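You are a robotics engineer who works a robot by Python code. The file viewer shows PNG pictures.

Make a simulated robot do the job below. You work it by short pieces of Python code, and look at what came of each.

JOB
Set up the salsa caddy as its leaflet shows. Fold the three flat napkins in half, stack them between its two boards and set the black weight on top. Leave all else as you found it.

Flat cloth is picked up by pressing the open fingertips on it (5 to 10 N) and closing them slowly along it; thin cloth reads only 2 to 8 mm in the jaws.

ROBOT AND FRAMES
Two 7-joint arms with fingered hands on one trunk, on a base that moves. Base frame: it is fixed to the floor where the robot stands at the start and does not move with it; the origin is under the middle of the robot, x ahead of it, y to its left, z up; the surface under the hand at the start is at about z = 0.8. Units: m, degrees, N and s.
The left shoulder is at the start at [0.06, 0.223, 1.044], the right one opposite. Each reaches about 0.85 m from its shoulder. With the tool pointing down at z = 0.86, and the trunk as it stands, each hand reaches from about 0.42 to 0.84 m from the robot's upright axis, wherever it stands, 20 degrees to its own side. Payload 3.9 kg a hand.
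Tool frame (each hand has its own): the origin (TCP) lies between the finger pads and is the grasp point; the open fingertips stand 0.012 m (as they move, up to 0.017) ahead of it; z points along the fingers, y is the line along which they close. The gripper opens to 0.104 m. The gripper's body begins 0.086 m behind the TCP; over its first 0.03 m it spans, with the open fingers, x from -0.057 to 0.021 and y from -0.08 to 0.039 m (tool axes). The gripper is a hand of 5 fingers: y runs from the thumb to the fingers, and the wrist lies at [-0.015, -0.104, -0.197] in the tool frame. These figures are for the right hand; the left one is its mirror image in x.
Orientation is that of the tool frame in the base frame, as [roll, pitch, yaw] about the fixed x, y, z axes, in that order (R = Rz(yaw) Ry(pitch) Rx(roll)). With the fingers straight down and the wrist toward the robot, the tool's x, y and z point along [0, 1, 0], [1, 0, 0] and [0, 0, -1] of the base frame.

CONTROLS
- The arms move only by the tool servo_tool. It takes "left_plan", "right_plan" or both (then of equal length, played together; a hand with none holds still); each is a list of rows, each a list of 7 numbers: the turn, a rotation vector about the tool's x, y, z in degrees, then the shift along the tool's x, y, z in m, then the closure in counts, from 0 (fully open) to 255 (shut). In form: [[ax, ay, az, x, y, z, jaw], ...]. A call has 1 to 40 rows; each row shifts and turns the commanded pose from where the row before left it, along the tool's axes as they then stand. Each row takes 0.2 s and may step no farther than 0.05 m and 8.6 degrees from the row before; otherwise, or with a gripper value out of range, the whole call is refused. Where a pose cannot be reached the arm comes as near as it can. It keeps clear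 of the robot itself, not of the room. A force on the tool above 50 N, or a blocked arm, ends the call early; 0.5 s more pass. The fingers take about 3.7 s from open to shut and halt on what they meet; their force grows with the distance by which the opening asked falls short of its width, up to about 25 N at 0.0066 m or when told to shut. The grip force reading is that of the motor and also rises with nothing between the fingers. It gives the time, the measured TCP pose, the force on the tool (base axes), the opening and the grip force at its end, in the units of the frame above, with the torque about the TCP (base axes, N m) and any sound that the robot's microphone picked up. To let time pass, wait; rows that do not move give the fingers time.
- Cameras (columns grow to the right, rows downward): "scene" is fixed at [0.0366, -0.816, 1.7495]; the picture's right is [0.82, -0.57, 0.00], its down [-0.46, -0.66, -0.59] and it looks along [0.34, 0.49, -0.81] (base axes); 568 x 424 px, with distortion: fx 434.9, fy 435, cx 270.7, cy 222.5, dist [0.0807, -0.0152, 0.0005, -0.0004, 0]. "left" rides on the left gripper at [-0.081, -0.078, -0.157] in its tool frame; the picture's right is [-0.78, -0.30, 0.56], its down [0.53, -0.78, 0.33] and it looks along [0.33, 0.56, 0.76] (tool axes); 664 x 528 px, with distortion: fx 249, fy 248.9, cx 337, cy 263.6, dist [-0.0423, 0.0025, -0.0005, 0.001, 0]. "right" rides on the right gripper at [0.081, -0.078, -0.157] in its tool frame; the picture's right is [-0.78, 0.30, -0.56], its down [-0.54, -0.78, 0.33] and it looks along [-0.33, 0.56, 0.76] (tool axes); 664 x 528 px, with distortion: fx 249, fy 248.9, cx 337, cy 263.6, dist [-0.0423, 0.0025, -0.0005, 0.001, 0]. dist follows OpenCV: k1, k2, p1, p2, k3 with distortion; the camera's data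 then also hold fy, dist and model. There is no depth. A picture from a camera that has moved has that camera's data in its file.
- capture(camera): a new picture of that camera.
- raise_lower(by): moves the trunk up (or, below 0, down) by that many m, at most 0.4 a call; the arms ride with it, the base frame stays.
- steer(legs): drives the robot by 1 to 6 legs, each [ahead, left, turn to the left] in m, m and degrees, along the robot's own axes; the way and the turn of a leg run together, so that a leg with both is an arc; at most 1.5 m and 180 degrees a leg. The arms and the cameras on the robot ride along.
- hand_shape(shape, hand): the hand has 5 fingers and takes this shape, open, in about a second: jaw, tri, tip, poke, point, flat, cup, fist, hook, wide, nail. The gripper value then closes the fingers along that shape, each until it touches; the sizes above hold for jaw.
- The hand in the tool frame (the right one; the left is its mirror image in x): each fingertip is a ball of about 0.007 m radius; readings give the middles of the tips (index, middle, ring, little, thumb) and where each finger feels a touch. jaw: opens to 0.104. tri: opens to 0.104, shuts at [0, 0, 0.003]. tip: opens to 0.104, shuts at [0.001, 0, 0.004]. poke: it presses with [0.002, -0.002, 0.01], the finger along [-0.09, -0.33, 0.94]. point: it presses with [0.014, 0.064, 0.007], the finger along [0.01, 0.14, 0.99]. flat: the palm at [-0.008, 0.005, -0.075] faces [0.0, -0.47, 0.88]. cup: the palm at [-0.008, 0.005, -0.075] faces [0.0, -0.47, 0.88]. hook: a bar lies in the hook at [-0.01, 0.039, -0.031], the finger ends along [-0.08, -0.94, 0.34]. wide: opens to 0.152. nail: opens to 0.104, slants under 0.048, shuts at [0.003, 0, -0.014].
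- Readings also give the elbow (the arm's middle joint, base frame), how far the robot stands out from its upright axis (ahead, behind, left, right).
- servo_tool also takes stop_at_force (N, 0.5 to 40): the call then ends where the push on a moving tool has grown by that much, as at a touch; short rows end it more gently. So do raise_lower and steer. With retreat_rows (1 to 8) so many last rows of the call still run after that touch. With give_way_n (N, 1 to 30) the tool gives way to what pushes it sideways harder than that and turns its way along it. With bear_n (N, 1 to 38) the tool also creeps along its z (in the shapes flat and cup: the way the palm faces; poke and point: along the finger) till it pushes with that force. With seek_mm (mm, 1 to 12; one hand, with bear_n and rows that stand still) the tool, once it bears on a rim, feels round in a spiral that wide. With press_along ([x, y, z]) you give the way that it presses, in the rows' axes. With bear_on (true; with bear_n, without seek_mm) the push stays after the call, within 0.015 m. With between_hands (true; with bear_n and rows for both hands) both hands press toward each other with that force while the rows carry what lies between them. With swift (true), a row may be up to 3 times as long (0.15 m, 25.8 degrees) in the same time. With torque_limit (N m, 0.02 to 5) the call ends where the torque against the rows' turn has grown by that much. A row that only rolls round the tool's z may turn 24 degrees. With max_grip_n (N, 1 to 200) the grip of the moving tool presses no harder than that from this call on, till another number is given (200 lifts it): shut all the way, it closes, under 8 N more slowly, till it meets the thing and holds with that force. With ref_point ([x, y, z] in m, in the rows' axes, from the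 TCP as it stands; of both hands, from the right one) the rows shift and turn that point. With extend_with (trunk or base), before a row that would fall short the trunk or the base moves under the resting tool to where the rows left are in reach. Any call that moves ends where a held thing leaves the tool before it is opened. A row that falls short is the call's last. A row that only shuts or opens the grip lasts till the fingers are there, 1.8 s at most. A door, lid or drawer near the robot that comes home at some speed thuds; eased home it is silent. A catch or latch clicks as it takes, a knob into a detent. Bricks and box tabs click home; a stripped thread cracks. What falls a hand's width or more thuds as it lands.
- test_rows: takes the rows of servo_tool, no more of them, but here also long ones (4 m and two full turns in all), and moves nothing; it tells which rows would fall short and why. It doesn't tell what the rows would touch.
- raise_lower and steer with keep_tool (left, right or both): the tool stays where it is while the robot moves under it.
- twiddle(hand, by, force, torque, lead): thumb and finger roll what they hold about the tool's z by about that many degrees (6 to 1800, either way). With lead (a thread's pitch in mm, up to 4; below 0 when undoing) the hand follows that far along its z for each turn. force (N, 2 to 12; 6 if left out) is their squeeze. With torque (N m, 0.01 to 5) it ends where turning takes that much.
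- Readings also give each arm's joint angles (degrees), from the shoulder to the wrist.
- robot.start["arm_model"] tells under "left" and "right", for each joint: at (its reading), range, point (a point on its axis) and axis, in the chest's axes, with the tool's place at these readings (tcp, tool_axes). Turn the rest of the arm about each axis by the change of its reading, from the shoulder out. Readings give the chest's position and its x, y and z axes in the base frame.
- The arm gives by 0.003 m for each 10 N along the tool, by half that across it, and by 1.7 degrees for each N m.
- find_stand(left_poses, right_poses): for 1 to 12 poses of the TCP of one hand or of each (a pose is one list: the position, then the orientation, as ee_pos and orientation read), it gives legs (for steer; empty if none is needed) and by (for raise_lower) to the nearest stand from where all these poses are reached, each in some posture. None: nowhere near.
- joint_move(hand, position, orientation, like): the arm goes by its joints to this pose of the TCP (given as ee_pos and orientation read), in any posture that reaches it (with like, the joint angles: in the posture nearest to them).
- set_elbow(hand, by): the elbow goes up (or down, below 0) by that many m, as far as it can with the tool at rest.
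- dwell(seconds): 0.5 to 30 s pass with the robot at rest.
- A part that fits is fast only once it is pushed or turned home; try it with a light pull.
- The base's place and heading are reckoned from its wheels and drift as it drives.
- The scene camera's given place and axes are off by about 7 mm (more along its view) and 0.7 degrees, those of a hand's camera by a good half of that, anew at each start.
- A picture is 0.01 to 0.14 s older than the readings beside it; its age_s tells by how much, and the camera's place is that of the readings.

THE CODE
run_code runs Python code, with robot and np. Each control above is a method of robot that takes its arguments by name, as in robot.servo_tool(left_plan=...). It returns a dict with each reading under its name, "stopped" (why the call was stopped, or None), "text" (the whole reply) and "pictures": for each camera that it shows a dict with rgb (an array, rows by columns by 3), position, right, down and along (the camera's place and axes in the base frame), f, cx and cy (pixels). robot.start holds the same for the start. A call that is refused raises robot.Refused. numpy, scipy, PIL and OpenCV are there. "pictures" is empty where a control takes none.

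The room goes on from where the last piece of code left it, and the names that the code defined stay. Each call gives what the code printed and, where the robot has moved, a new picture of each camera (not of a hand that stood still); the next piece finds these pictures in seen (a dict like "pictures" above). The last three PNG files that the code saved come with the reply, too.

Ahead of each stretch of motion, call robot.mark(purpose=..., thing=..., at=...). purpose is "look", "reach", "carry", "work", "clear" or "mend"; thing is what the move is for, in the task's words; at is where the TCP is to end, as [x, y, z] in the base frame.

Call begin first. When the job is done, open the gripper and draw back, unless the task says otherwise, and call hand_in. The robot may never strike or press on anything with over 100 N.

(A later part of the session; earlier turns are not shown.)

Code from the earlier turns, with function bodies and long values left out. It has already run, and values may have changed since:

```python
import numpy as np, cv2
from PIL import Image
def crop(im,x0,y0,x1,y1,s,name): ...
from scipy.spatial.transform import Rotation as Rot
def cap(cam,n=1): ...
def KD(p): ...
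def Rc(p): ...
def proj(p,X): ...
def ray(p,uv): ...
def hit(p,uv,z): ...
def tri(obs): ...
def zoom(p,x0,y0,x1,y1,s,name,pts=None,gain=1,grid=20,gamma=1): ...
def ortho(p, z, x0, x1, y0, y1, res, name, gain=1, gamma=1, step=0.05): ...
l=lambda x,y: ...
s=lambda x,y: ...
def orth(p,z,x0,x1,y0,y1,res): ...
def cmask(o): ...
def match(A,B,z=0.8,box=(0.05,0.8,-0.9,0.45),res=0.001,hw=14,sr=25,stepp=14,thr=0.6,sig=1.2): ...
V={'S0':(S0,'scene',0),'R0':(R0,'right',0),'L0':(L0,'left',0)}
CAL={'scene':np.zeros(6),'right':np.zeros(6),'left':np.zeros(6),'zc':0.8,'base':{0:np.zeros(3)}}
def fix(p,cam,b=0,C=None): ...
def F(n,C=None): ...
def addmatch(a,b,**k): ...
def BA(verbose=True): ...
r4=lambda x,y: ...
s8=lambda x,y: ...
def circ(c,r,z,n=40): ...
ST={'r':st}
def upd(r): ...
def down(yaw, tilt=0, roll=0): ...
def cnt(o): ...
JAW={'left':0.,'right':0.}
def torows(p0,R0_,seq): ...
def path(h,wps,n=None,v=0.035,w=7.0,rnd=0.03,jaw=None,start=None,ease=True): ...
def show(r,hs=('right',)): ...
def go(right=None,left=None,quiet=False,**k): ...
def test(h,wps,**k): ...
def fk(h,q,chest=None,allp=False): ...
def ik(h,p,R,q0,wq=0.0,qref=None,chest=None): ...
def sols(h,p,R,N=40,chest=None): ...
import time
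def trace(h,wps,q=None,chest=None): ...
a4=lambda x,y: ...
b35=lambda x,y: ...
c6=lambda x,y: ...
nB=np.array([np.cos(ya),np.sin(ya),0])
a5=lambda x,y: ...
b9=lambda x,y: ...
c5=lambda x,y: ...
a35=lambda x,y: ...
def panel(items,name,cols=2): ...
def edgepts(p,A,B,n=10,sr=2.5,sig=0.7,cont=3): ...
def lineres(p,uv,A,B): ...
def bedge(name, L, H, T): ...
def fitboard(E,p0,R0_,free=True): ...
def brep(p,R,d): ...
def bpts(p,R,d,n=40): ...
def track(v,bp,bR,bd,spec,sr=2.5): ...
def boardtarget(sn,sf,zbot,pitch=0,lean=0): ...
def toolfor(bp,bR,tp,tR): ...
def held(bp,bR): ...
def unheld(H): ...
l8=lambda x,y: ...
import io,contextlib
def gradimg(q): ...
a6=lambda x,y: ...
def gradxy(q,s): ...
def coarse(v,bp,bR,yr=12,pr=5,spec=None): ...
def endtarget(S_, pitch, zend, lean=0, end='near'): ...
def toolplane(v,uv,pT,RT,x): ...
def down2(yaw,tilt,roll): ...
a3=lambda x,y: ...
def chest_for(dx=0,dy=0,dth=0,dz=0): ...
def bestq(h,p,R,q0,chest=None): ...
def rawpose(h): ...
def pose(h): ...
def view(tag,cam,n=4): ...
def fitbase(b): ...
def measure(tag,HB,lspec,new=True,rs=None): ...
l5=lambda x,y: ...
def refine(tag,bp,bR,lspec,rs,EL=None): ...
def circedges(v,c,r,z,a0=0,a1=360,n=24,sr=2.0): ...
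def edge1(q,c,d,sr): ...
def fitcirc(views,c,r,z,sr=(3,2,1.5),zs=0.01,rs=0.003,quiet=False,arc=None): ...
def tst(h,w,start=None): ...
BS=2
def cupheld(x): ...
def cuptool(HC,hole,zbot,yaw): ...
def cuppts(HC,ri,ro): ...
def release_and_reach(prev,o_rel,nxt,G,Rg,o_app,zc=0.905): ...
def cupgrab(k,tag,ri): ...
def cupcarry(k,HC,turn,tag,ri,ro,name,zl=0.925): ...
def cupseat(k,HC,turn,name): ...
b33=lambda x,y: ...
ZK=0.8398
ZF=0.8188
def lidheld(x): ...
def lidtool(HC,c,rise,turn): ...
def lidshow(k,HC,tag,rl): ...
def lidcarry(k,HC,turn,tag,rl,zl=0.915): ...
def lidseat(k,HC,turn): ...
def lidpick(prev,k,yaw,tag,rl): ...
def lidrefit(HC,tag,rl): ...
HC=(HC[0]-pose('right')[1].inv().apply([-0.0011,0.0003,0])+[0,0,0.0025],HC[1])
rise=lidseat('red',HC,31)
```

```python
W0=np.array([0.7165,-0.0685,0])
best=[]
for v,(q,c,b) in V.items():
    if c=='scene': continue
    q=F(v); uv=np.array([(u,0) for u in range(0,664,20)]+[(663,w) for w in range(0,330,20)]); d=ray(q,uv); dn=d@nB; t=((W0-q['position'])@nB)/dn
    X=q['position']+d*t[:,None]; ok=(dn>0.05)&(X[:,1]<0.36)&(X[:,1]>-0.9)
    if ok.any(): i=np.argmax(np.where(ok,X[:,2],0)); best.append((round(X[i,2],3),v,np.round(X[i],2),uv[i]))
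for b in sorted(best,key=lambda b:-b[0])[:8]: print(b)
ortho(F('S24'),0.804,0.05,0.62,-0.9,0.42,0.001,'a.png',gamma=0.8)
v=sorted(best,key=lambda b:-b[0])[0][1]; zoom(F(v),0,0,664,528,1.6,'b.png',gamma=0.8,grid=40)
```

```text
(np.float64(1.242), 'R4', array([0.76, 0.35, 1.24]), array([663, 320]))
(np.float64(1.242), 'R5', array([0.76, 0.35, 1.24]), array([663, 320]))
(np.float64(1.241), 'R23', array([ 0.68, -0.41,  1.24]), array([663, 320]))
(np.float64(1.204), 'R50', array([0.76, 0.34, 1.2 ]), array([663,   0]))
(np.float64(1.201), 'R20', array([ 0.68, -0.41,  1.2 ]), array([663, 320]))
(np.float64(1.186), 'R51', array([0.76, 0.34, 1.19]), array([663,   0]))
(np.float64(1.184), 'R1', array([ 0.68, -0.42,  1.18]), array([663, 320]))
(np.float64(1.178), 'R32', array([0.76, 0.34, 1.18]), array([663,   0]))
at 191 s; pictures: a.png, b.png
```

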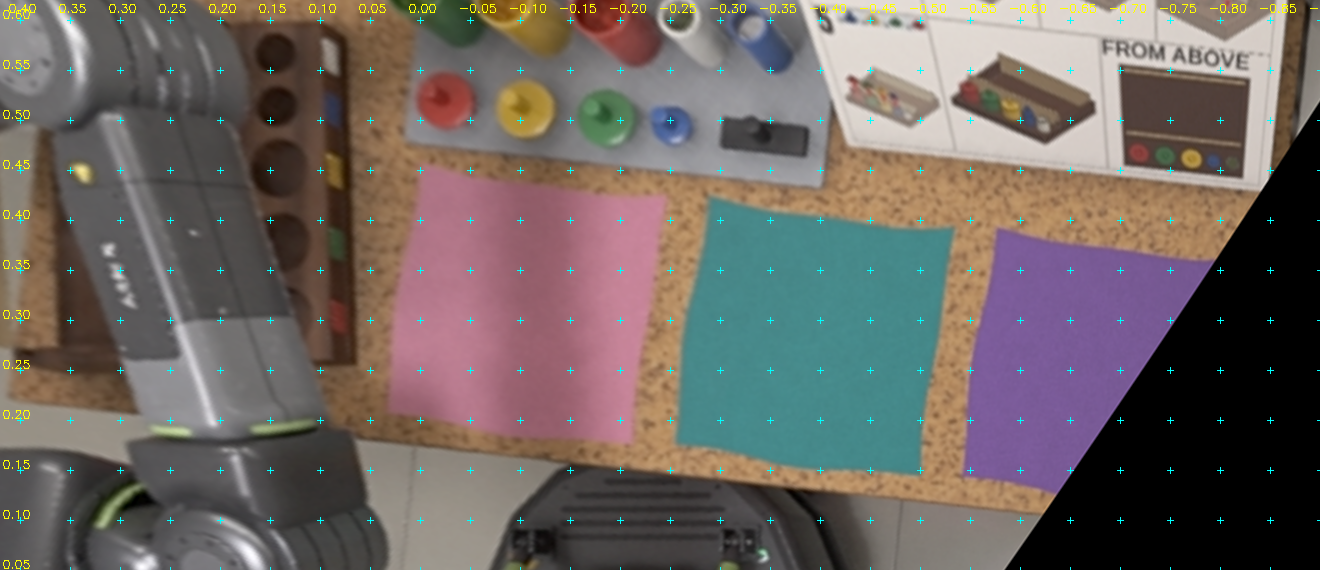

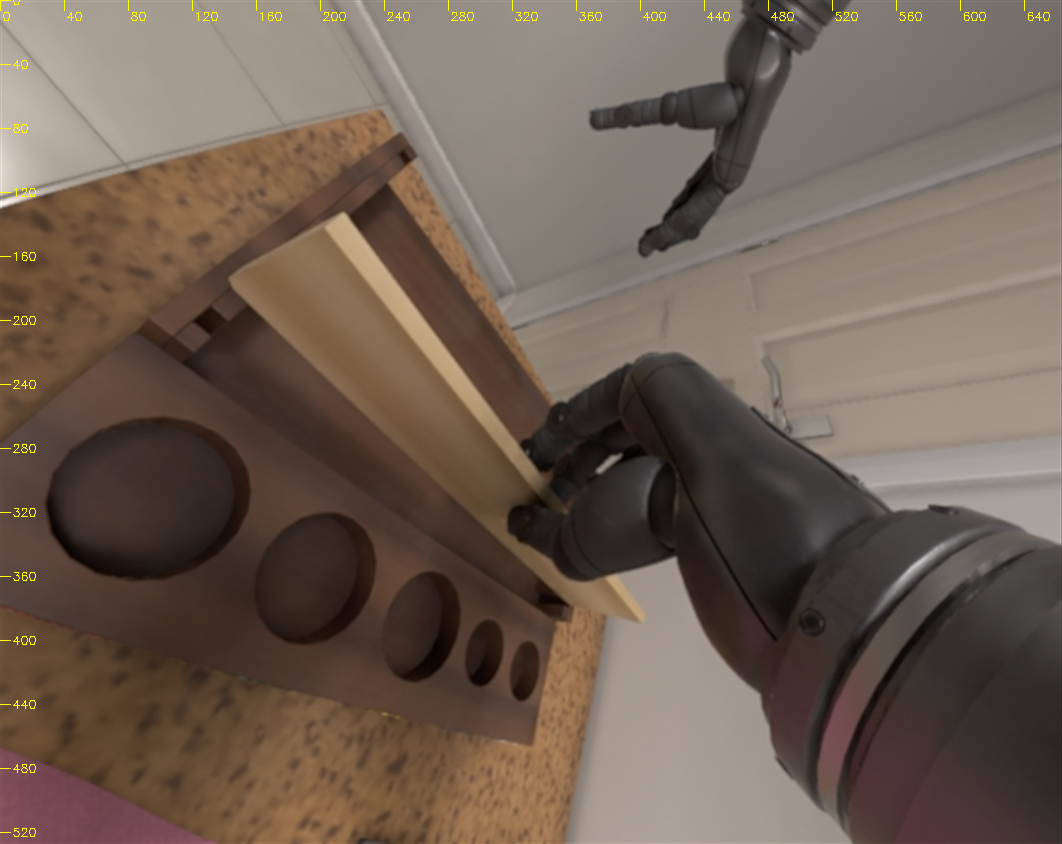

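```python
zoom(F('R1'),320,380,520,528,6,'a.png',gamma=0.8,grid=10)
zoom(F('R23'),300,380,540,528,5,'b.png',gamma=0.8,grid=10)
zoom(F('S24'),400,320,568,424,7,'c.png',gamma=0.8,grid=10)
```

```text
at 191 s; pictures: a.png, b.png, c.png
```

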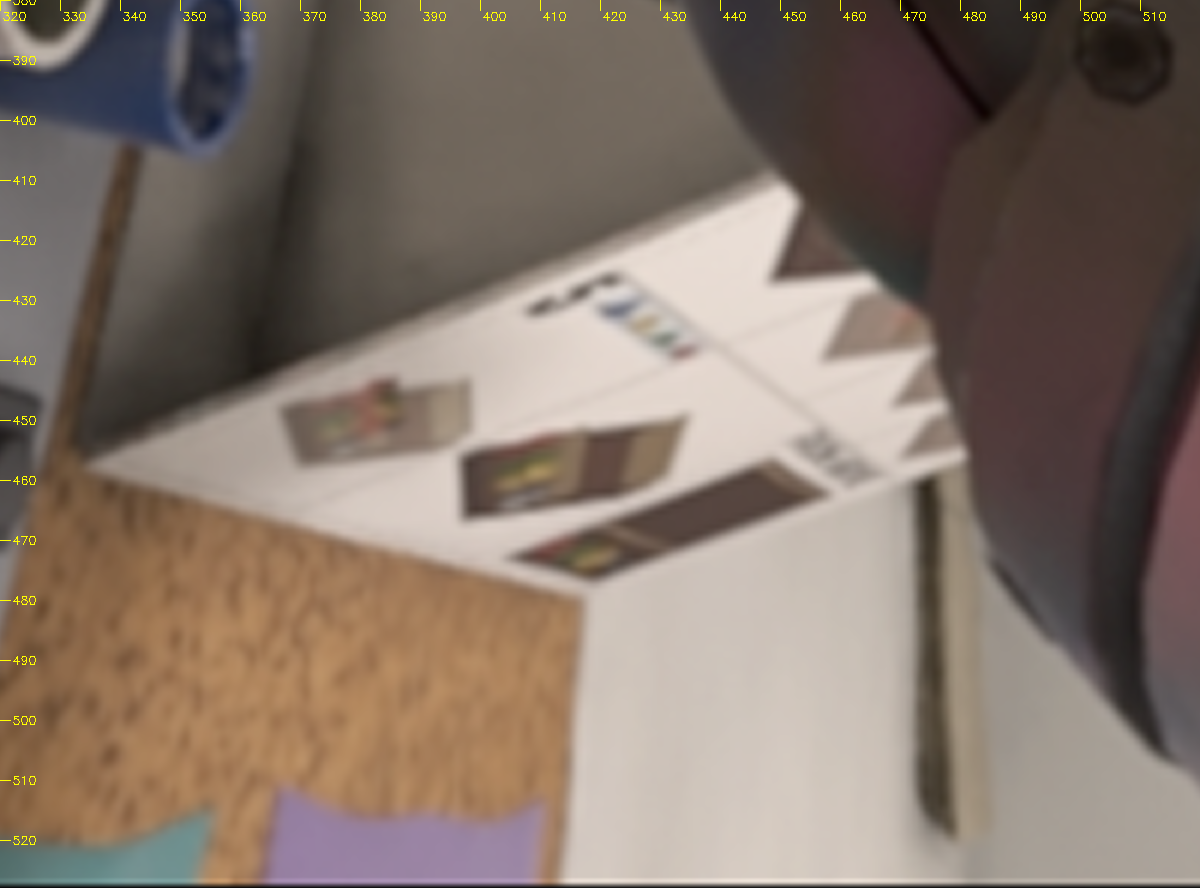

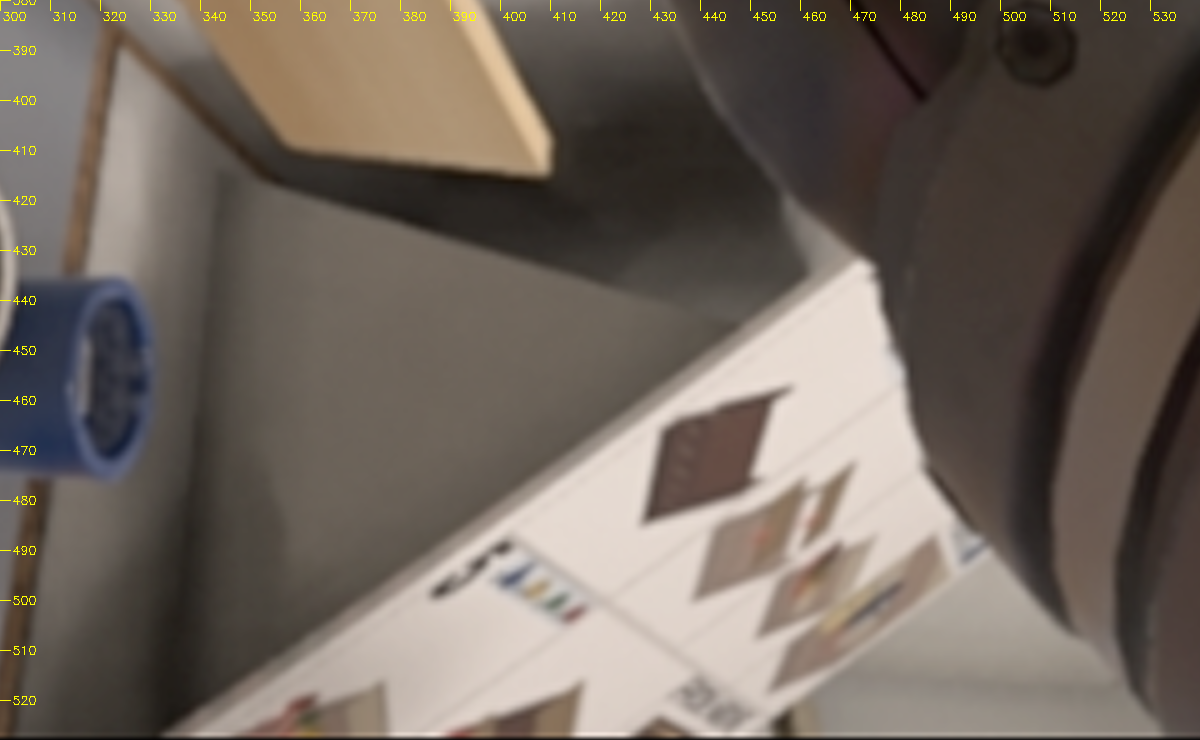

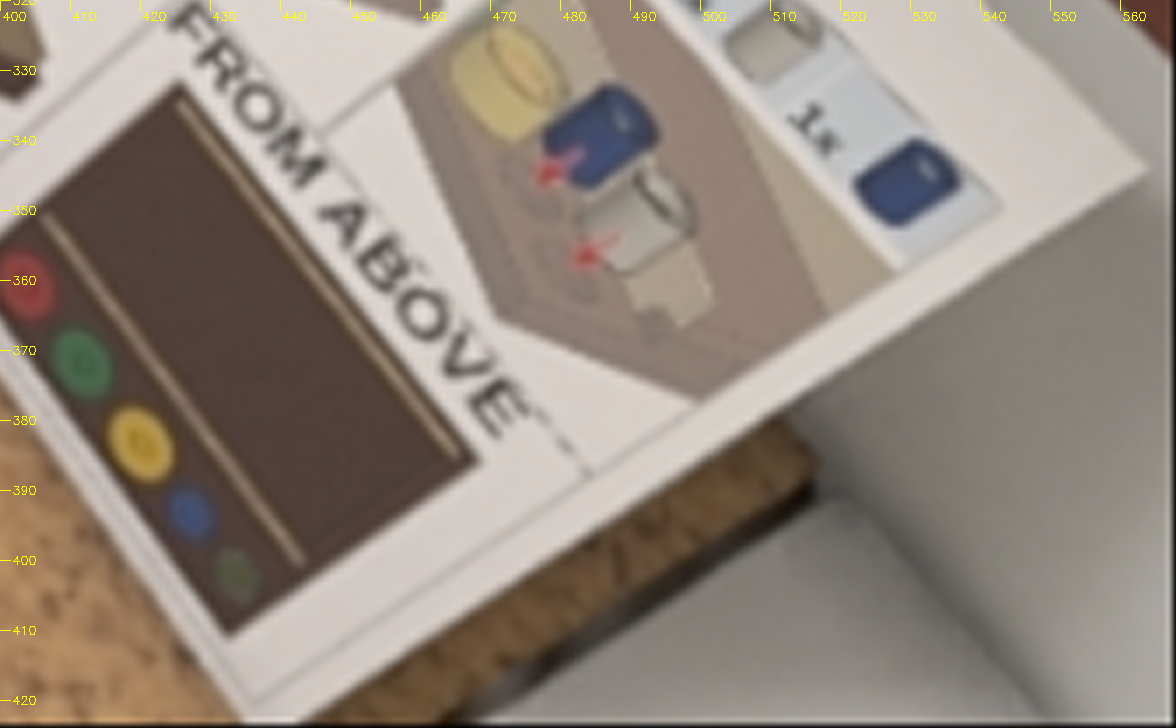

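```python
q=F('R1'); print(q['position'])
for uv in[(417,480),(413,527),(474,460),(476,518),(481,526),(510,520)]:
    d=ray(q,uv)[0]; print(uv,[np.round(q['position']+d*(y-q['position'][1])/d[1],2) for y in(-0.88,-1.2,-1.5)])
q=F('R23')
for uv in[(458,523),(470,516),(520,519)]:
    d=ray(q,uv)[0]; print(uv,[np.round(q['position']+d*(y-q['position'][1])/d[1],2) for y in(-0.88,-1.2,-1.5)])
q=F('S24'); c7=lambda x,y:(400+x/7,320+y/7)
print('table end',hit(q,[c7(815,478),c7(440,722)],0.8023))
for z in(0.8,0.85,0.9,1.0): print(z,hit(q,[c7(835,497),c7(490,722),c7(1040,722)],z).ravel())
Image.fromarray(np.concatenate([V[v][0]['rgb'][330:,300:] for v in('R2','R20','R21','R30')],0)).resize((364*2,198*4*2),Image.BICUBIC).save('a.png')
```

```text
[ 0.5304 -0.0467  1.0422]
(417, 480) [array([ 0.42, -0.88,  0.8 ]), array([ 0.38, -1.2 ,  0.7 ]), array([ 0.34, -1.5 ,  0.61])]
(413, 527) [array([ 0.32, -0.88,  0.79]), array([ 0.24, -1.2 ,  0.7 ]), array([ 0.17, -1.5 ,  0.61])]
(474, 460) [array([ 0.5 , -0.88,  0.93]), array([ 0.49, -1.2 ,  0.89]), array([ 0.47, -1.5 ,  0.85])]
(476, 518) [array([ 0.38, -0.88,  0.93]), array([ 0.33, -1.2 ,  0.89]), array([ 0.28, -1.5 ,  0.86])]
(481, 526) [array([ 0.37, -0.88,  0.94]), array([ 0.31, -1.2 ,  0.91]), array([ 0.26, -1.5 ,  0.87])]
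(510, 520) [array([ 0.4 , -0.88,  1.  ]), array([ 0.35, -1.2 ,  0.99]), array([ 0.31, -1.5 ,  0.97])]
(458, 523) [array([ 0.5 , -0.88,  0.93]), array([ 0.48, -1.2 ,  0.9 ]), array([ 0.47, -1.5 ,  0.86])]
(470, 516) [array([ 0.51, -0.88,  0.96]), array([ 0.5 , -1.2 ,  0.93]), array([ 0.5 , -1.5 ,  0.91])]
(520, 519) [array([ 0.51, -0.88,  1.06]), array([ 0.5 , -1.2 ,  1.07]), array([ 0.5 , -1.5 ,  1.08])]
table end [[ 0.6205 -0.8861  0.8023]
 [ 0.4761 -0.8702  0.8023]]
0.8 [ 0.6221 -0.8928  0.8     0.489  -0.8781  0.8     0.6175 -0.9612  0.8   ]
0.85 [ 0.5914 -0.8885  0.85    0.4653 -0.8745  0.85    0.587  -0.9533  0.85  ]
0.9 [ 0.5607 -0.8842  0.9     0.4416 -0.871   0.9     0.5566 -0.9455  0.9   ]
1.0 [ 0.4993 -0.8756  1.      0.3942 -0.864   1.      0.4957 -0.9297  1.    ]
at 191 s; pictures: a.png
```

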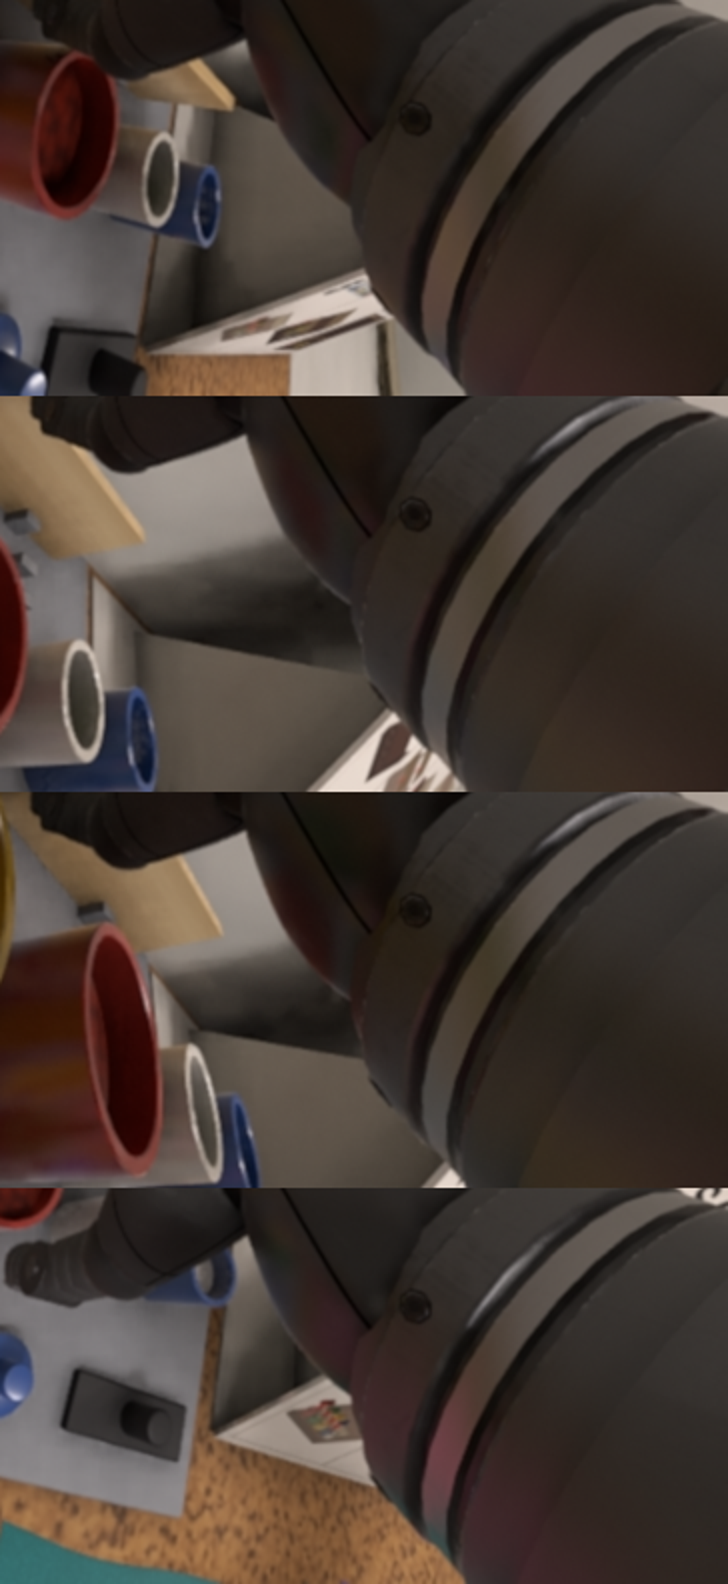

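```python
def chest_at(xb,yb,th,dz=0):
    Rz=Rot.from_euler('z',th,degrees=True).as_matrix(); pitch=max(0,10.2-dz*60)
    return np.array([xb,yb,0])+Rz@np.array([0.018*pitch/10.2,0.001,1.05+dz]),Rz@Rot.from_euler('y',pitch,degrees=True).as_matrix()
QR=np.array([110,20,-95,110,-110,60,-130.]); QL=np.array([50,50,-50,100,60,-70,10.])
def pair(c,ang,z,dr=20,dl=0,sep=0.18):
    u=np.array([np.cos(np.radians(ang)),np.sin(np.radians(ang))]); c=np.array(c)
    return (np.r_[c-u*sep/2,z],down(ang+90-dr)),(np.r_[c+u*sep/2,z],down(ang-90+dl))
def evalstand(poses,ch,verbose=False):
    ms=[]
    for (pr,pl) in poses:
        qr,er,mr=bestq('right',*pr,QR,ch); ql,el,ml=bestq('left',*pl,QL,ch)
        ms.append((round(mr-er*3),round(ml-el*3)))
        if verbose: print('  R',np.round(qr),np.round(fk('right',qr,ch,True)[2][3],2),' L',np.round(ql),np.round(fk('left',ql,ch,True)[2][3],2))
    return ms
pinkP=[pair((0.316,-0.111),-7,0.815),pair((0.316,-0.111),-7,1.0)]
cadP=[pair((0.411,0.19),1.8,1.0),pair((0.413,0.28),1.8,0.83)]
t0=time.time()
for dz in(0,0.1):
  for xb,yb,th in[(-0.02,0,0),(-0.08,0,0),(-0.08,0.08,0),(-0.14,0.0,0),(-0.08,-0.1,0),(-0.06,0.15,0),(-0.08,0,12),(-0.08,-0.1,15)]:
    print(dz,xb,yb,th,evalstand(pinkP+cadP,chest_at(xb,yb,th,dz)))
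print(time.time()-t0)
```

```text
0 -0.02 0 0 [(-135, 35), (-25, 31), (25, 21), (9, 35)]
0 -0.08 0 0 [(-26, 32), (7, 29), (13, 19), (10, 31)]
0 -0.08 0.08 0 [(-27, 18), (8, 15), (12, 25), (23, 33)]
0 -0.14 0.0 0 [(9, 26), (11, 22), (1, 20), (1, 25)]
0 -0.08 -0.1 0 [(4, 47), (12, 32), (7, 21), (-101, 25)]
0 -0.06 0.15 0 [(-143, 5), (1, 2), (12, 32), (29, 35)]
0 -0.08 0 12 [(-111, 14), (-7, 12), (22, 24), (24, 28)]
0 -0.08 -0.1 15 [(-80, 25), (2, 23), (22, -8), (10, -33)]
0.1 -0.02 0 0 [(-39, 34), (-107, 35), (25, 31), (10, 45)]
0.1 -0.08 0 0 [(6, 29), (-1, 31), (17, 30), (8, 36)]
0.1 -0.08 0.08 0 [(7, 15), (-17, 17), (15, 32), (21, 42)]
0.1 -0.14 0.0 0 [(17, 21), (7, 24), (2, 26), (-10, -15)]
0.1 -0.08 -0.1 0 [(12, 45), (6, 44), (8, 25), (-112, 25)]
0.1 -0.06 0.15 0 [(-72, 1), (-89, 4), (13, 39), (31, 48)]
0.1 -0.08 0 12 [(-17, 11), (-84, 13), (28, 29), (23, 15)]
0.1 -0.08 -0.1 15 [(1, 23), (-51, 24), (26, 5), (8, -71)]
15.598237037658691
at 191 s; pictures: none, as the robot has not moved
```

```python
for dz in(0,0.08):
  ch=chest_at(0,0,0,dz)
  for a in(0.44,0.48,0.52):
    print(dz,a,[(l_,evalstand([pair((a,l_),-7,0.815),pair((a,l_),-3,1.0)],ch)) for l_ in(-0.05,0.03,0.11)])
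ch=chest_at(0,0,0,0.0)
evalstand([pair((0.47,0.0),-7,0.815),pair((0.47,0.0),-7,1.0),pair((0.47,0.04),2,1.0),pair((0.47,0.13),2,0.83)],ch,True)
ch=chest_at(0,0,0,0.08)
evalstand([pair((0.47,0.0),-7,0.815),pair((0.47,0.0),-7,1.0),pair((0.47,0.04),2,1.0),pair((0.47,0.13),2,0.83)],ch,True)
```

```text
0 0.44 [(-0.05, [(8, 37), (16, 36)]), (0.03, [(15, 43), (23, 32)]), (0.11, [(26, 36), (29, 24)])]
0 0.48 [(-0.05, [(16, 32), (9, 31)]), (0.03, [(23, 41), (17, 32)]), (0.11, [(33, 35), (21, 23)])]
0 0.52 [(-0.05, [(18, 24), (3, 21)]), (0.03, [(27, 35), (9, 30)]), (0.11, [(32, 33), (13, 25)])]
0.08 0.44 [(-0.05, [(14, 35), (12, 38)]), (0.03, [(21, 47), (18, 39)]), (0.11, [(31, 47), (28, 29)])]
0.08 0.48 [(-0.05, [(22, 29), (7, 33)]), (0.03, [(28, 41), (18, 38)]), (0.11, [(35, 45), (25, 28)])]
0.08 0.52 [(-0.05, [(23, 16), (0, 24)]), (0.03, [(29, 32), (10, 36)]), (0.11, [(33, 39), (15, 29)])]
  R [ 109.   32. -106.  126. -115.   46. -138.] [ 0.34 -0.38  1.08]  L [ 93.  18. -83.  67. 111. -68. -54.] [0.37 0.3  1.01]
  R [ 109.   30.  -69.  119.  -88.   76. -151.] [ 0.34 -0.37  1.1 ]  L [112.  15. -82.  59. 123. -81. -49.] [0.37 0.29 1.11]
  R [ 102.   23.  -61.  114.  -89.   81. -160.] [ 0.36 -0.34  1.06]  L [105.  23. -69.  69. 110. -84. -38.] [0.36 0.33 1.08]
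  R [ 114.   11. -106.  110. -104.   40. -143.] [ 0.37 -0.27  1.11]  L [ 81.  35. -61.  78. 100. -80. -51.] [0.32 0.4  0.96]
  R [  92.   31. -110.  121. -129.   43. -137.] [ 0.34 -0.38  1.1 ]  L [ 81.  15. -85.  60. 110. -63. -62.] [0.36 0.29 1.05]
  R [ 119.   33. -102.  123.  -91.   48. -148.] [ 0.31 -0.39  1.24]  L [ 98.  16. -80.  63. 116. -76. -51.] [0.37 0.29 1.14]
  R [ 107.   30.  -89.  118.  -90.   56. -160.] [ 0.34 -0.37  1.19]  L [ 93.  25. -72.  72. 107. -78. -42.] [0.35 0.34 1.12]
  R [  98.   10. -111.  106. -117.   38. -141.] [ 0.37 -0.26  1.13]  L [ 72.  34. -67.  72. 100. -71. -59.] [0.31 0.39 1.02]
at 191 s; pictures: none, as the robot has not moved
```

```python
ch=chest_at(0,0,0,0.08)
for a,l_ in((0.455,0.10),(0.44,0.10),(0.455,0.14),(0.47,0.05)):
    print(a,l_,evalstand([pair((a,l_),-7,0.815,dr=5),pair((a,l_),-7,1.0,dr=5),pair((a,l_-0.03),2,1.0,dr=10),pair((a,l_+0.05),2,0.83,dr=10)],ch))
def hsvmask(o,col):
    h=cv2.cvtColor(cv2.GaussianBlur(o,(0,0),1),cv2.COLOR_RGB2HSV).astype(int); H,Sa,Va=h[...,0],h[...,1],h[...,2]
    m={'pink':(H>=158)&(H<=176)&(Sa>60),'teal':(H>=80)&(H<=100)&(Sa>70),'purple':(H>=125)&(H<=148)&(Sa>60)}[col]&(Va>25)
    return m.astype(np.uint8)
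def napkin(v,col,z=0.804,box=(0.05,0.6,-0.9,0.1),res=0.001):
    o,W=orth(F(v),z,*box,res); m=cv2.morphologyEx(hsvmask(o,col),cv2.MORPH_OPEN,np.ones((3,3),np.uint8))
    n,lab,stt,_=cv2.connectedComponentsWithStats(m); k=1+np.argmax(stt[1:,4]); P_=W[lab==k][:,:2]
    c=P_.mean(0); cs=[P_[np.argmax(P_@np.array(d))] for d in((1,0.8),(0.8,-1),(-1,-0.8),(-0.8,1))]
    print(v,col,'centroid',c,'side',np.sqrt(len(P_))*res,'corners',np.round(cs,3).tolist()); return c,np.array(cs)
NP={k:napkin('S24',k) for k in('pink','teal','purple')}
for k in('pink','teal'):
    cs=NP[k][1]; f_=(cs[0]+cs[1])/2; n_=(cs[2]+cs[3])/2; print(k,'mid far',f_,'mid near',n_,'ang',np.degrees(np.arctan2(*(f_-n_)[::-1])))
print('floor seen behind',hit(F('S24'),[(0,424),(0,300),(100,424)],0.0))
```

```text
0.455 0.1 [(28, 48), (12, 29), (3, 35), (22, 43)]
0.44 0.1 [(30, 48), (15, 30), (6, 34), (26, 44)]
0.455 0.14 [(27, 44), (13, 27), (6, 30), (19, 42)]
0.47 0.05 [(23, 45), (5, 34), (-24, 39), (18, 46)]
S24 pink centroid [ 0.3123 -0.1039] side 0.24299176940793696 corners [[0.451, -0.006], [0.421, -0.242], [0.18, -0.208], [0.213, 0.028]]
S24 teal centroid [ 0.2804 -0.3917] side 0.24466303357883878 corners [[0.42, -0.292], [0.39, -0.531], [0.147, -0.497], [0.18, -0.258]]
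S24 purple centroid [ 0.2688 -0.6435] side 0.19871587757398754 corners [[0.389, -0.579], [0.358, -0.793], [0.128, -0.639], [0.147, -0.545]]
pink mid far [ 0.436 -0.124] mid near [ 0.1965 -0.09  ] ang -8.079857602773986
teal mid far [ 0.405  -0.4115] mid near [ 0.1635 -0.3775] ang -8.013816501473896
floor seen behind [[-0.5324  0.0326 -0.    ]
 [-0.4065  0.5338  0.    ]
 [-0.2483 -0.1737  0.    ]]
at 191 s; pictures: none, as the robot has not moved
```

```python
p,Rt=pose('right')
robot.mark(purpose='clear',thing='red lid',at=(p+[0,0,0.08]).tolist())
go(right=[[0,0,0,0,0,0,cnt(0.03)]],quiet=True)
r=upd(robot.raise_lower(by=0.08)); show(r,('right','left')); print(r['chest position'],r['chest axes'],r['trunk travel left (down, up)'],r['stands out'])
view('S52','scene',8); view('R52','right',4)
zoom(F('S52'),100,60,270,190,7,'a.png',gamma=0.7,grid=10)
```

```text
t 194.5 stopped None
right [0.2958, 0.1064, 0.9699] [-179.8, 0.0, 135.1] F [-0.3, 0.0, -0.6] T [0.03, -0.06, -0.02] open 0.0288 grip 0.0 
  q [109.5, 10.7, -93.4, 124.1, -114.2, 69.4, -103.4] elb [0.327, -0.265, 1.21]
left [0.3527, 0.4734, 1.0153] [-179.7, -0.1, 90.0] F [0.2, -0.2, 0.4] T [0.02, 0.04, 0.01] open 0.1038 grip 0.1 
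  q [9.7, 64.7, 35.2, 116.7, 71.1, -100.3, 10.7] elb [0.039, 0.523, 0.999]
[-0.027, 0.0012, 1.1293] [[0.9969, 0.002, -0.0792], [-0.0022, 1.0, -0.0024], [0.0792, 0.0025, 0.9969]] [-0.246, 0.145] [0.45, 0.4, 0.6, 0.33]
at 194 s; pictures: scene, right, left, a.png
```

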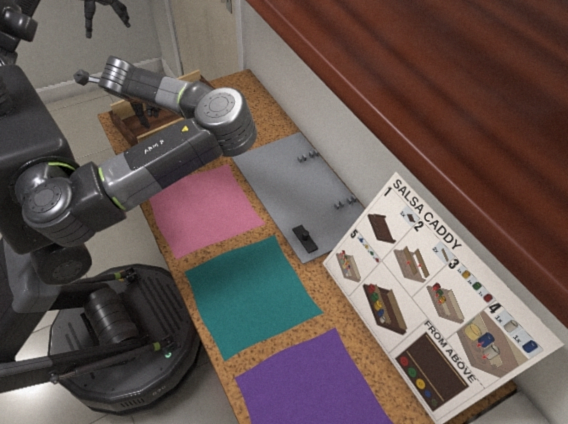

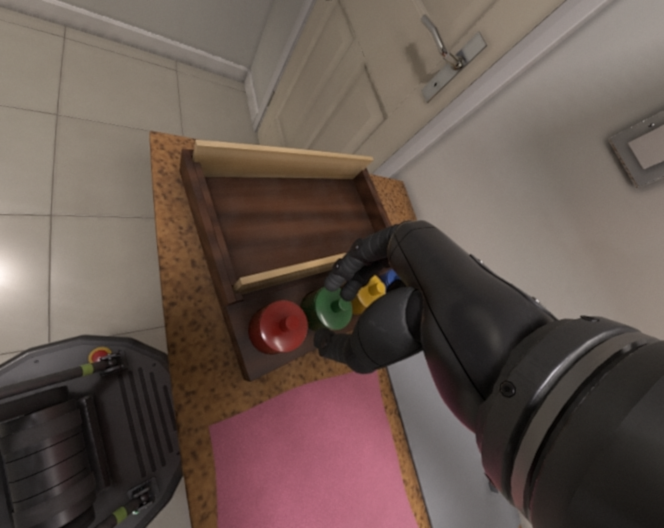

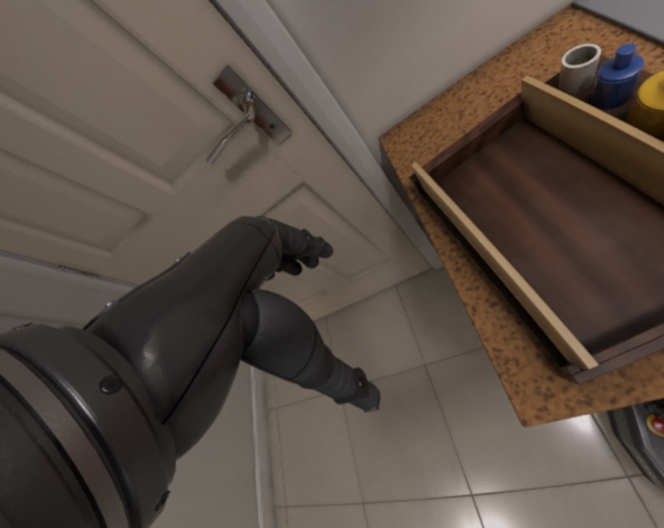

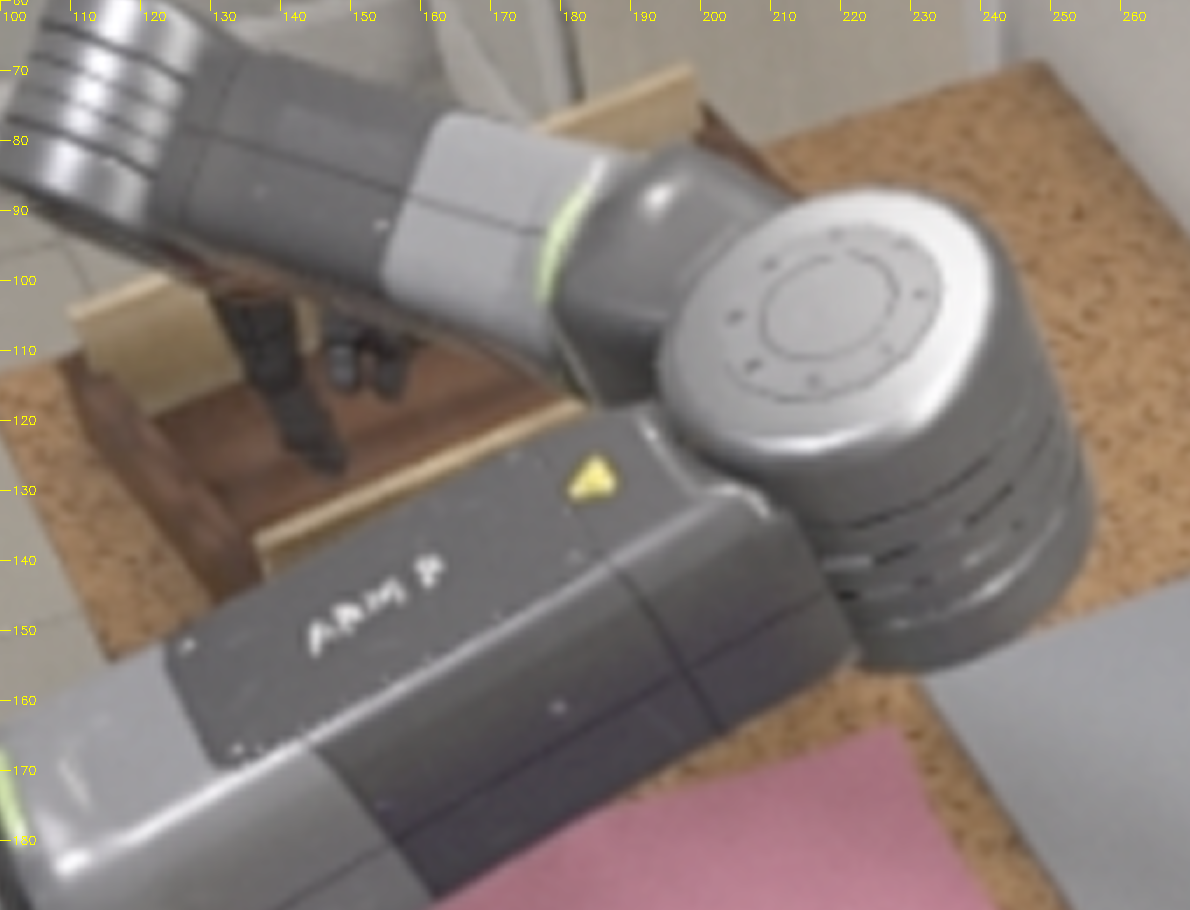

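```python
def chest_at(xb,yb,th):
    Rz=Rot.from_euler('z',th,degrees=True).as_matrix()
    return np.array([xb,yb,0])+Rz@np.array([-0.007,0.002,1.129]),Rz@Rot.from_euler('y',4.54,degrees=True).as_matrix()
def baseworld():
    x,y,h=ST['r']['robot x, y, heading']; e=CAL['base'][BS]; c,s_=np.cos(e[2]),np.sin(e[2]); return np.array([c*x-s_*y+e[0],s_*x+c*y+e[1],h+np.degrees(e[2])])
def drive(*goals):
    global BS
    b=baseworld(); legs=[]
    for g in goals:
        g=np.array(g,float); dth=g[2]-b[2]; th=np.radians(b[2]+dth/2); d=g[:2]-b[:2]
        k=1 if abs(dth)<1e-3 else np.radians(dth)/2/np.sin(np.radians(dth)/2)
        legs.append([float(k*(np.cos(th)*d[0]+np.sin(th)*d[1])),float(k*(-np.sin(th)*d[0]+np.cos(th)*d[1])),float(dth)]); b=g
    r=upd(robot.steer(legs=legs)); CAL['base'][BS+1]=CAL['base'][BS].copy(); BS+=1
    print('legs',np.round(legs,3).tolist(),'stopped',r['stopped'],'base',baseworld()); return r
robot.mark(purpose='reach',thing='pink napkin',at=[0.224,-0.093,0.82])
r=drive((-0.122,-0.205,0))
r=upd(robot.hand_shape(shape='tri',hand='left')); JAW['left']=0; print(r['left_fingertips'])
def path2(wr,wl,v=0.035,w=7.0,rnd=0.03,jr=None,jl=None,n=None,**k):
    if n is None: n=max(len(path('right',wr,v=v,w=w,rnd=rnd,**k)),len(path('left',wl,v=v,w=w,rnd=rnd,**k)))
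    return path('right',wr,n=n,v=v,w=w,rnd=rnd,jaw=jr,**k),path('left',wl,n=n,v=v,w=w,rnd=rnd,jaw=jl,**k)
def test2(a,b): return robot.test_rows(right_plan=a,left_plan=b)['text']
cP=np.array([0.3135,-0.1045]); aP=-8.0
(pr,Rr),(pl,Rl)=pair(cP,aP,0.86,dr=4,sep=0.176)
a,b=path2([(pr+[0,0,0.03],Rr),(pr,Rr)],[((0.37,-0.02,0.97),down(-75)),(pl+[0,0,0.04],Rl),(pl,Rl)],jr=cnt(0.06),jl=cnt(0.06))
print(len(a),test2(a,b))
```

```text
legs [[-0.102, -0.205, -0.026]] stopped None base [-0.1251 -0.2046  0.3262]
[[-0.0084, 0.0577, 0.0024], [0.0091, 0.0591, 0.0044], [0.0254, -0.008, -0.0531], [0.0368, -0.0087, -0.0539], [0.0005, -0.0594, 0.002]]
20 every row is in reach
left fingertips at the last pose, as now bent (base frame): [[0.383, -0.175, 0.858], [0.401, -0.178, 0.857], [0.426, -0.115, 0.914], [0.438, -0.115, 0.915], [0.408, -0.06, 0.859]]
right fingertips at the last pose, as now bent (base frame): [[0.223, -0.07, 0.856], [0.24, -0.074, 0.856], [0.25, -0.106, 0.915], [0.262, -0.109, 0.922], [0.222, -0.116, 0.857]]
at 198 s; pictures: scene, right, left
```

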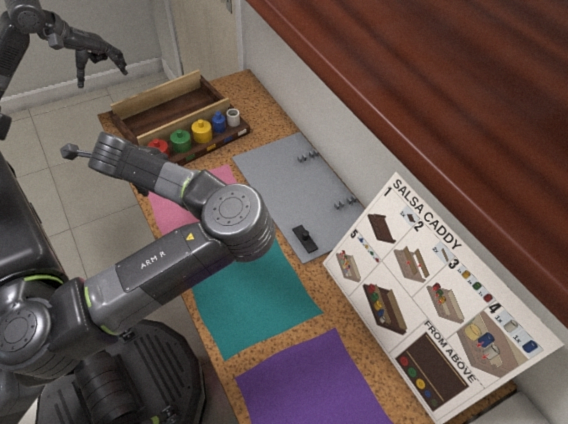

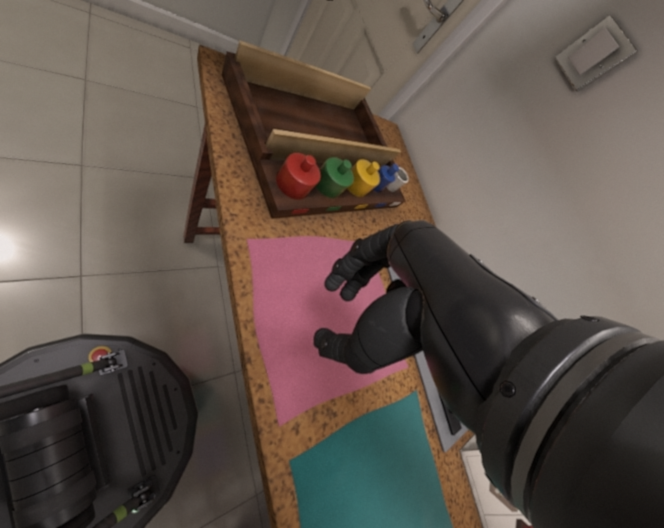

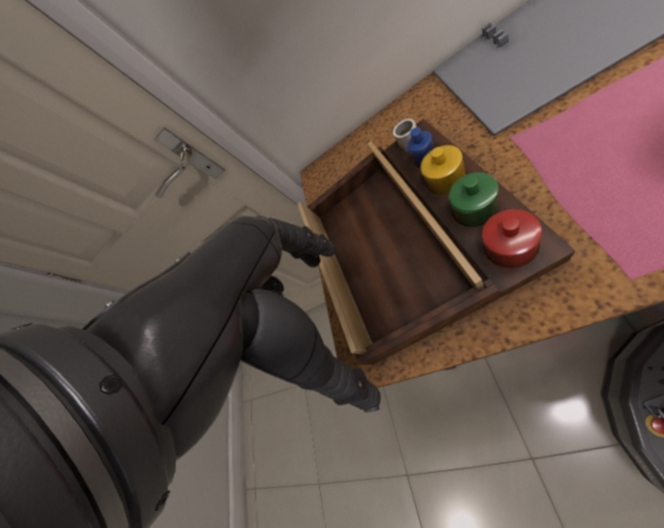

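```python
def recal(tag,refs=('S24','R4','L0'),cams=('right','left'),sr=14):
    for c in cams:
        t=c[0].upper()+tag; view(t,c,4)
        for ref in refs:
            with contextlib.redirect_stdout(io.StringIO()): addmatch(t,ref,sr=sr,hw=11,stepp=12)
    fitbase(BS)
recal('53')
for v in('R53','L53'): print(napkin(v,'pink')[1])
q=F('R53'); d=ray(q,[(663,0),(663,150),(663,300)]); print('wall seen to',q['position']+d*(((W0-q['position'])@nB)/(d@nB))[:,None])
ortho(F('R53'),0.804,0.1,0.5,-0.55,0.1,0.0006,'a.png',gamma=0.8)
(pr,Rr),(pl,Rl)=pair(cP,aP,0.875,dr=4,sep=0.176)
robot.mark(purpose='reach',thing='pink napkin',at=[*pr[:2],0.82])
a,b=path2([(pr+[0,0,0.03],Rr),(pr,Rr)],[((0.37,-0.02,0.985),down(-75)),(pl+[0,0,0.04],Rl),(pl,Rl)],jr=cnt(0.06),jl=cnt(0.06))
r=go(right=a,left=b); print(r['right_fingertips'],r['left_fingertips'])
```

```text
R53 S24 235 med [-0.2676  0.1211] mad [0.4363 0.2875]
R53 R4 136 med [-0.2573  0.5184] mad [0.4663 0.6017]
R53 L0 89 med [-0.7724  0.5404] mad [0.9238 0.7068]
L53 S24 218 med [ 0.4051 -0.4427] mad [0.4303 0.516 ]
L53 R4 156 med [ 0.273  -0.1931] mad [0.3066 0.2201]
L53 L0 147 med [ 0.4369 -0.3233] mad [0.4429 0.33  ]
base 3 [-0.0009 -0.0015 -0.0015] [0.0001 0.0002 0.0003]
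R53 pink centroid [ 0.2819 -0.093 ] side 0.19885170353808893 corners [[0.403, 0.004], [0.42, -0.242], [0.179, -0.21], [0.21, 0.031]]
[[ 0.403  0.004]
 [ 0.42  -0.242]
 [ 0.179 -0.21 ]
 [ 0.21   0.031]]
L53 pink centroid [ 0.3494 -0.0504] side 0.16585535867134352 corners [[0.453, -0.002], [0.422, -0.189], [0.206, 0.003], [0.21, 0.033]]
[[ 0.453 -0.002]
 [ 0.422 -0.189]
 [ 0.206  0.003]
 [ 0.21   0.033]]
wall seen to [[ 0.742   0.1655  1.2874]
 [ 0.7188 -0.0472  1.2022]
 [ 0.6947 -0.2682  1.1235]]
t 202.8 stopped None
right [0.2286, -0.0907, 0.8753] [-180.0, 0.0, 168.0] F [-0.2, 0.1, -0.2] T [0.01, -0.03, -0.01] open 0.0577 grip 0.1 
  q [97.1, 14.7, -102.4, 111.3, -108.4, 43.7, -152.9] elb [0.234, -0.493, 1.137]
left [0.4014, -0.1151, 0.8759] [179.8, -0.1, -7.9] F [-0.1, -0.1, 0.3] T [0.03, -0.02, 0.0] open 0.0592 grip 0.1 
  q [61.8, 21.2, -40.0, 75.9, 81.8, -94.3, -58.1] elb [0.179, 0.124, 0.972]
  | left joints allow a turn about the tool's z of: [110.0, -110.0]
  | right joints allow a turn about the tool's z of: [340.0, -10.0]
[[0.0088, 0.0366, 0.0038], [-0.0075, 0.0358, 0.004], [-0.0254, -0.0076, -0.0551], [-0.0375, -0.0076, -0.0618], [0.0005, -0.0379, 0.0025]] [[-0.009, 0.0364, 0.0038], [0.009, 0.0365, 0.0036], [0.0252, -0.0073, -0.0549], [0.0365, -0.0071, -0.0603], [0.0003, -0.0375, 0.0028]]
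at 203 s; pictures: scene, right, left, a.png
```

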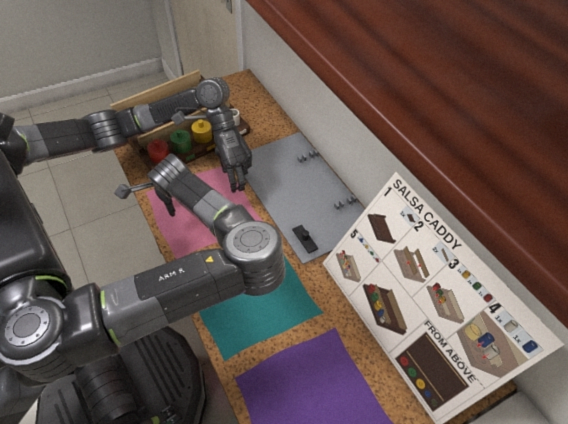

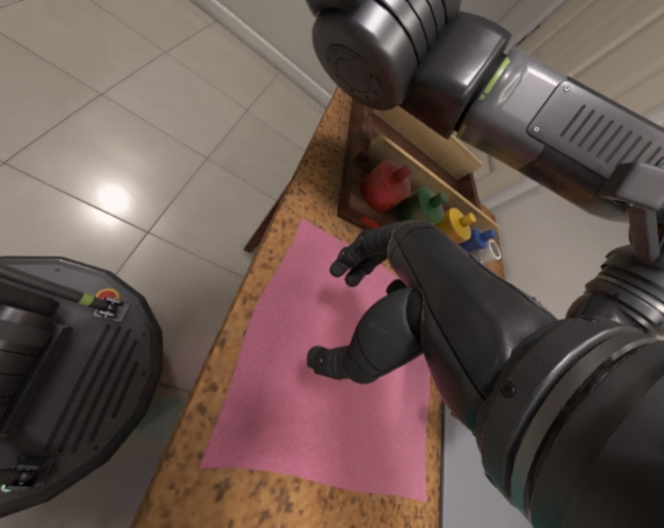

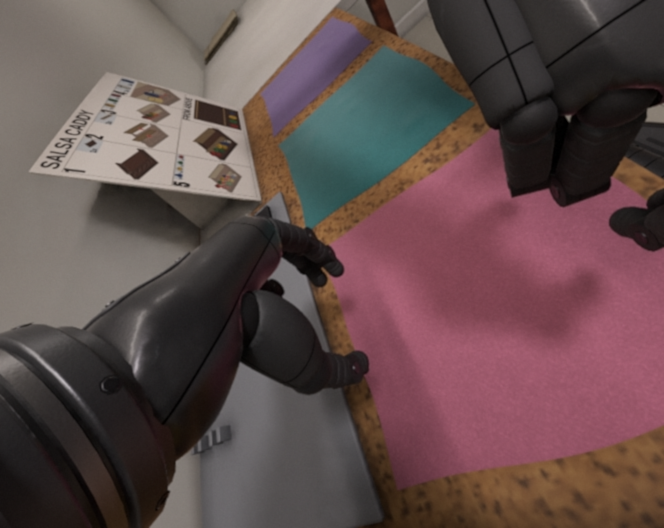

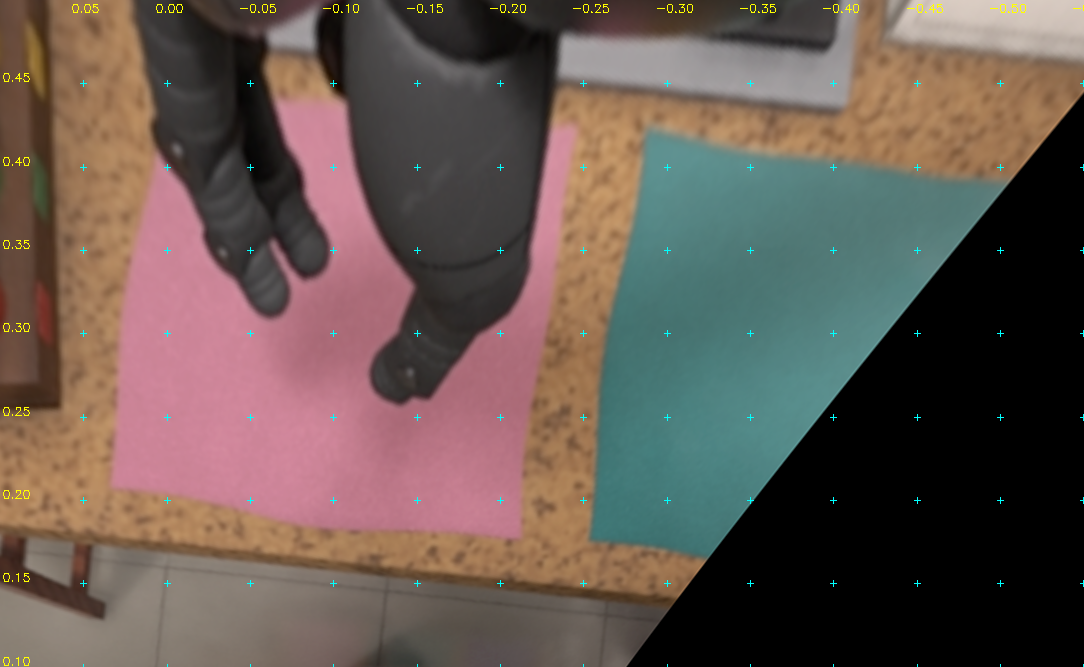

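```python
robot.mark(purpose='reach',thing='pink napkin',at=[0.2265,-0.091,0.818])
r=upd(robot.set_elbow(hand='left',by=0.07)); print(r['left_elbow'],r['left_joint angles'])
cP=np.array([0.3145,-0.1045]); aP=-8.7
(pr,Rr),(pl,Rl)=pair(cP,aP,0.822,dr=4,sep=0.178)
a,b=path2([(pr,Rr)],[(pl,Rl)],v=0.018)
r=go(right=a,left=b); print(pose('right')[0],pr,pose('left')[0],pl)
```

```text
[0.188, 0.167, 1.039] [75.7, 30.3, -67.3, 75.7, 102.1, -77.9, -58.6]
t 205.6 stopped None
right [0.2269, -0.0888, 0.8216] [180.0, -0.1, 167.5] F [-0.2, 0.3, -0.3] T [-0.02, -0.02, -0.01] open 0.0577 grip 0.0 
  q [90.8, 13.6, -105.9, 108.9, -117.1, 41.4, -150.4] elb [0.234, -0.487, 1.1]
left [0.4034, -0.116, 0.8218] [179.9, 0.0, -8.5] F [0.0, 0.1, 0.4] T [0.0, -0.01, 0.01] open 0.0592 grip 0.1 
  q [70.8, 28.7, -67.8, 72.1, 99.9, -74.8, -63.7] elb [0.183, 0.158, 1.014]
  | left joints allow a turn about the tool's z of: [110.0, -220.0]
  | right joints allow a turn about the tool's z of: [340.0, -10.0]
[ 0.2258 -0.0907  0.8216] [ 0.2265 -0.091   0.822 ] [ 0.4023 -0.1181  0.8218] [ 0.4025 -0.118   0.822 ]
at 206 s; pictures: scene, right, left
```

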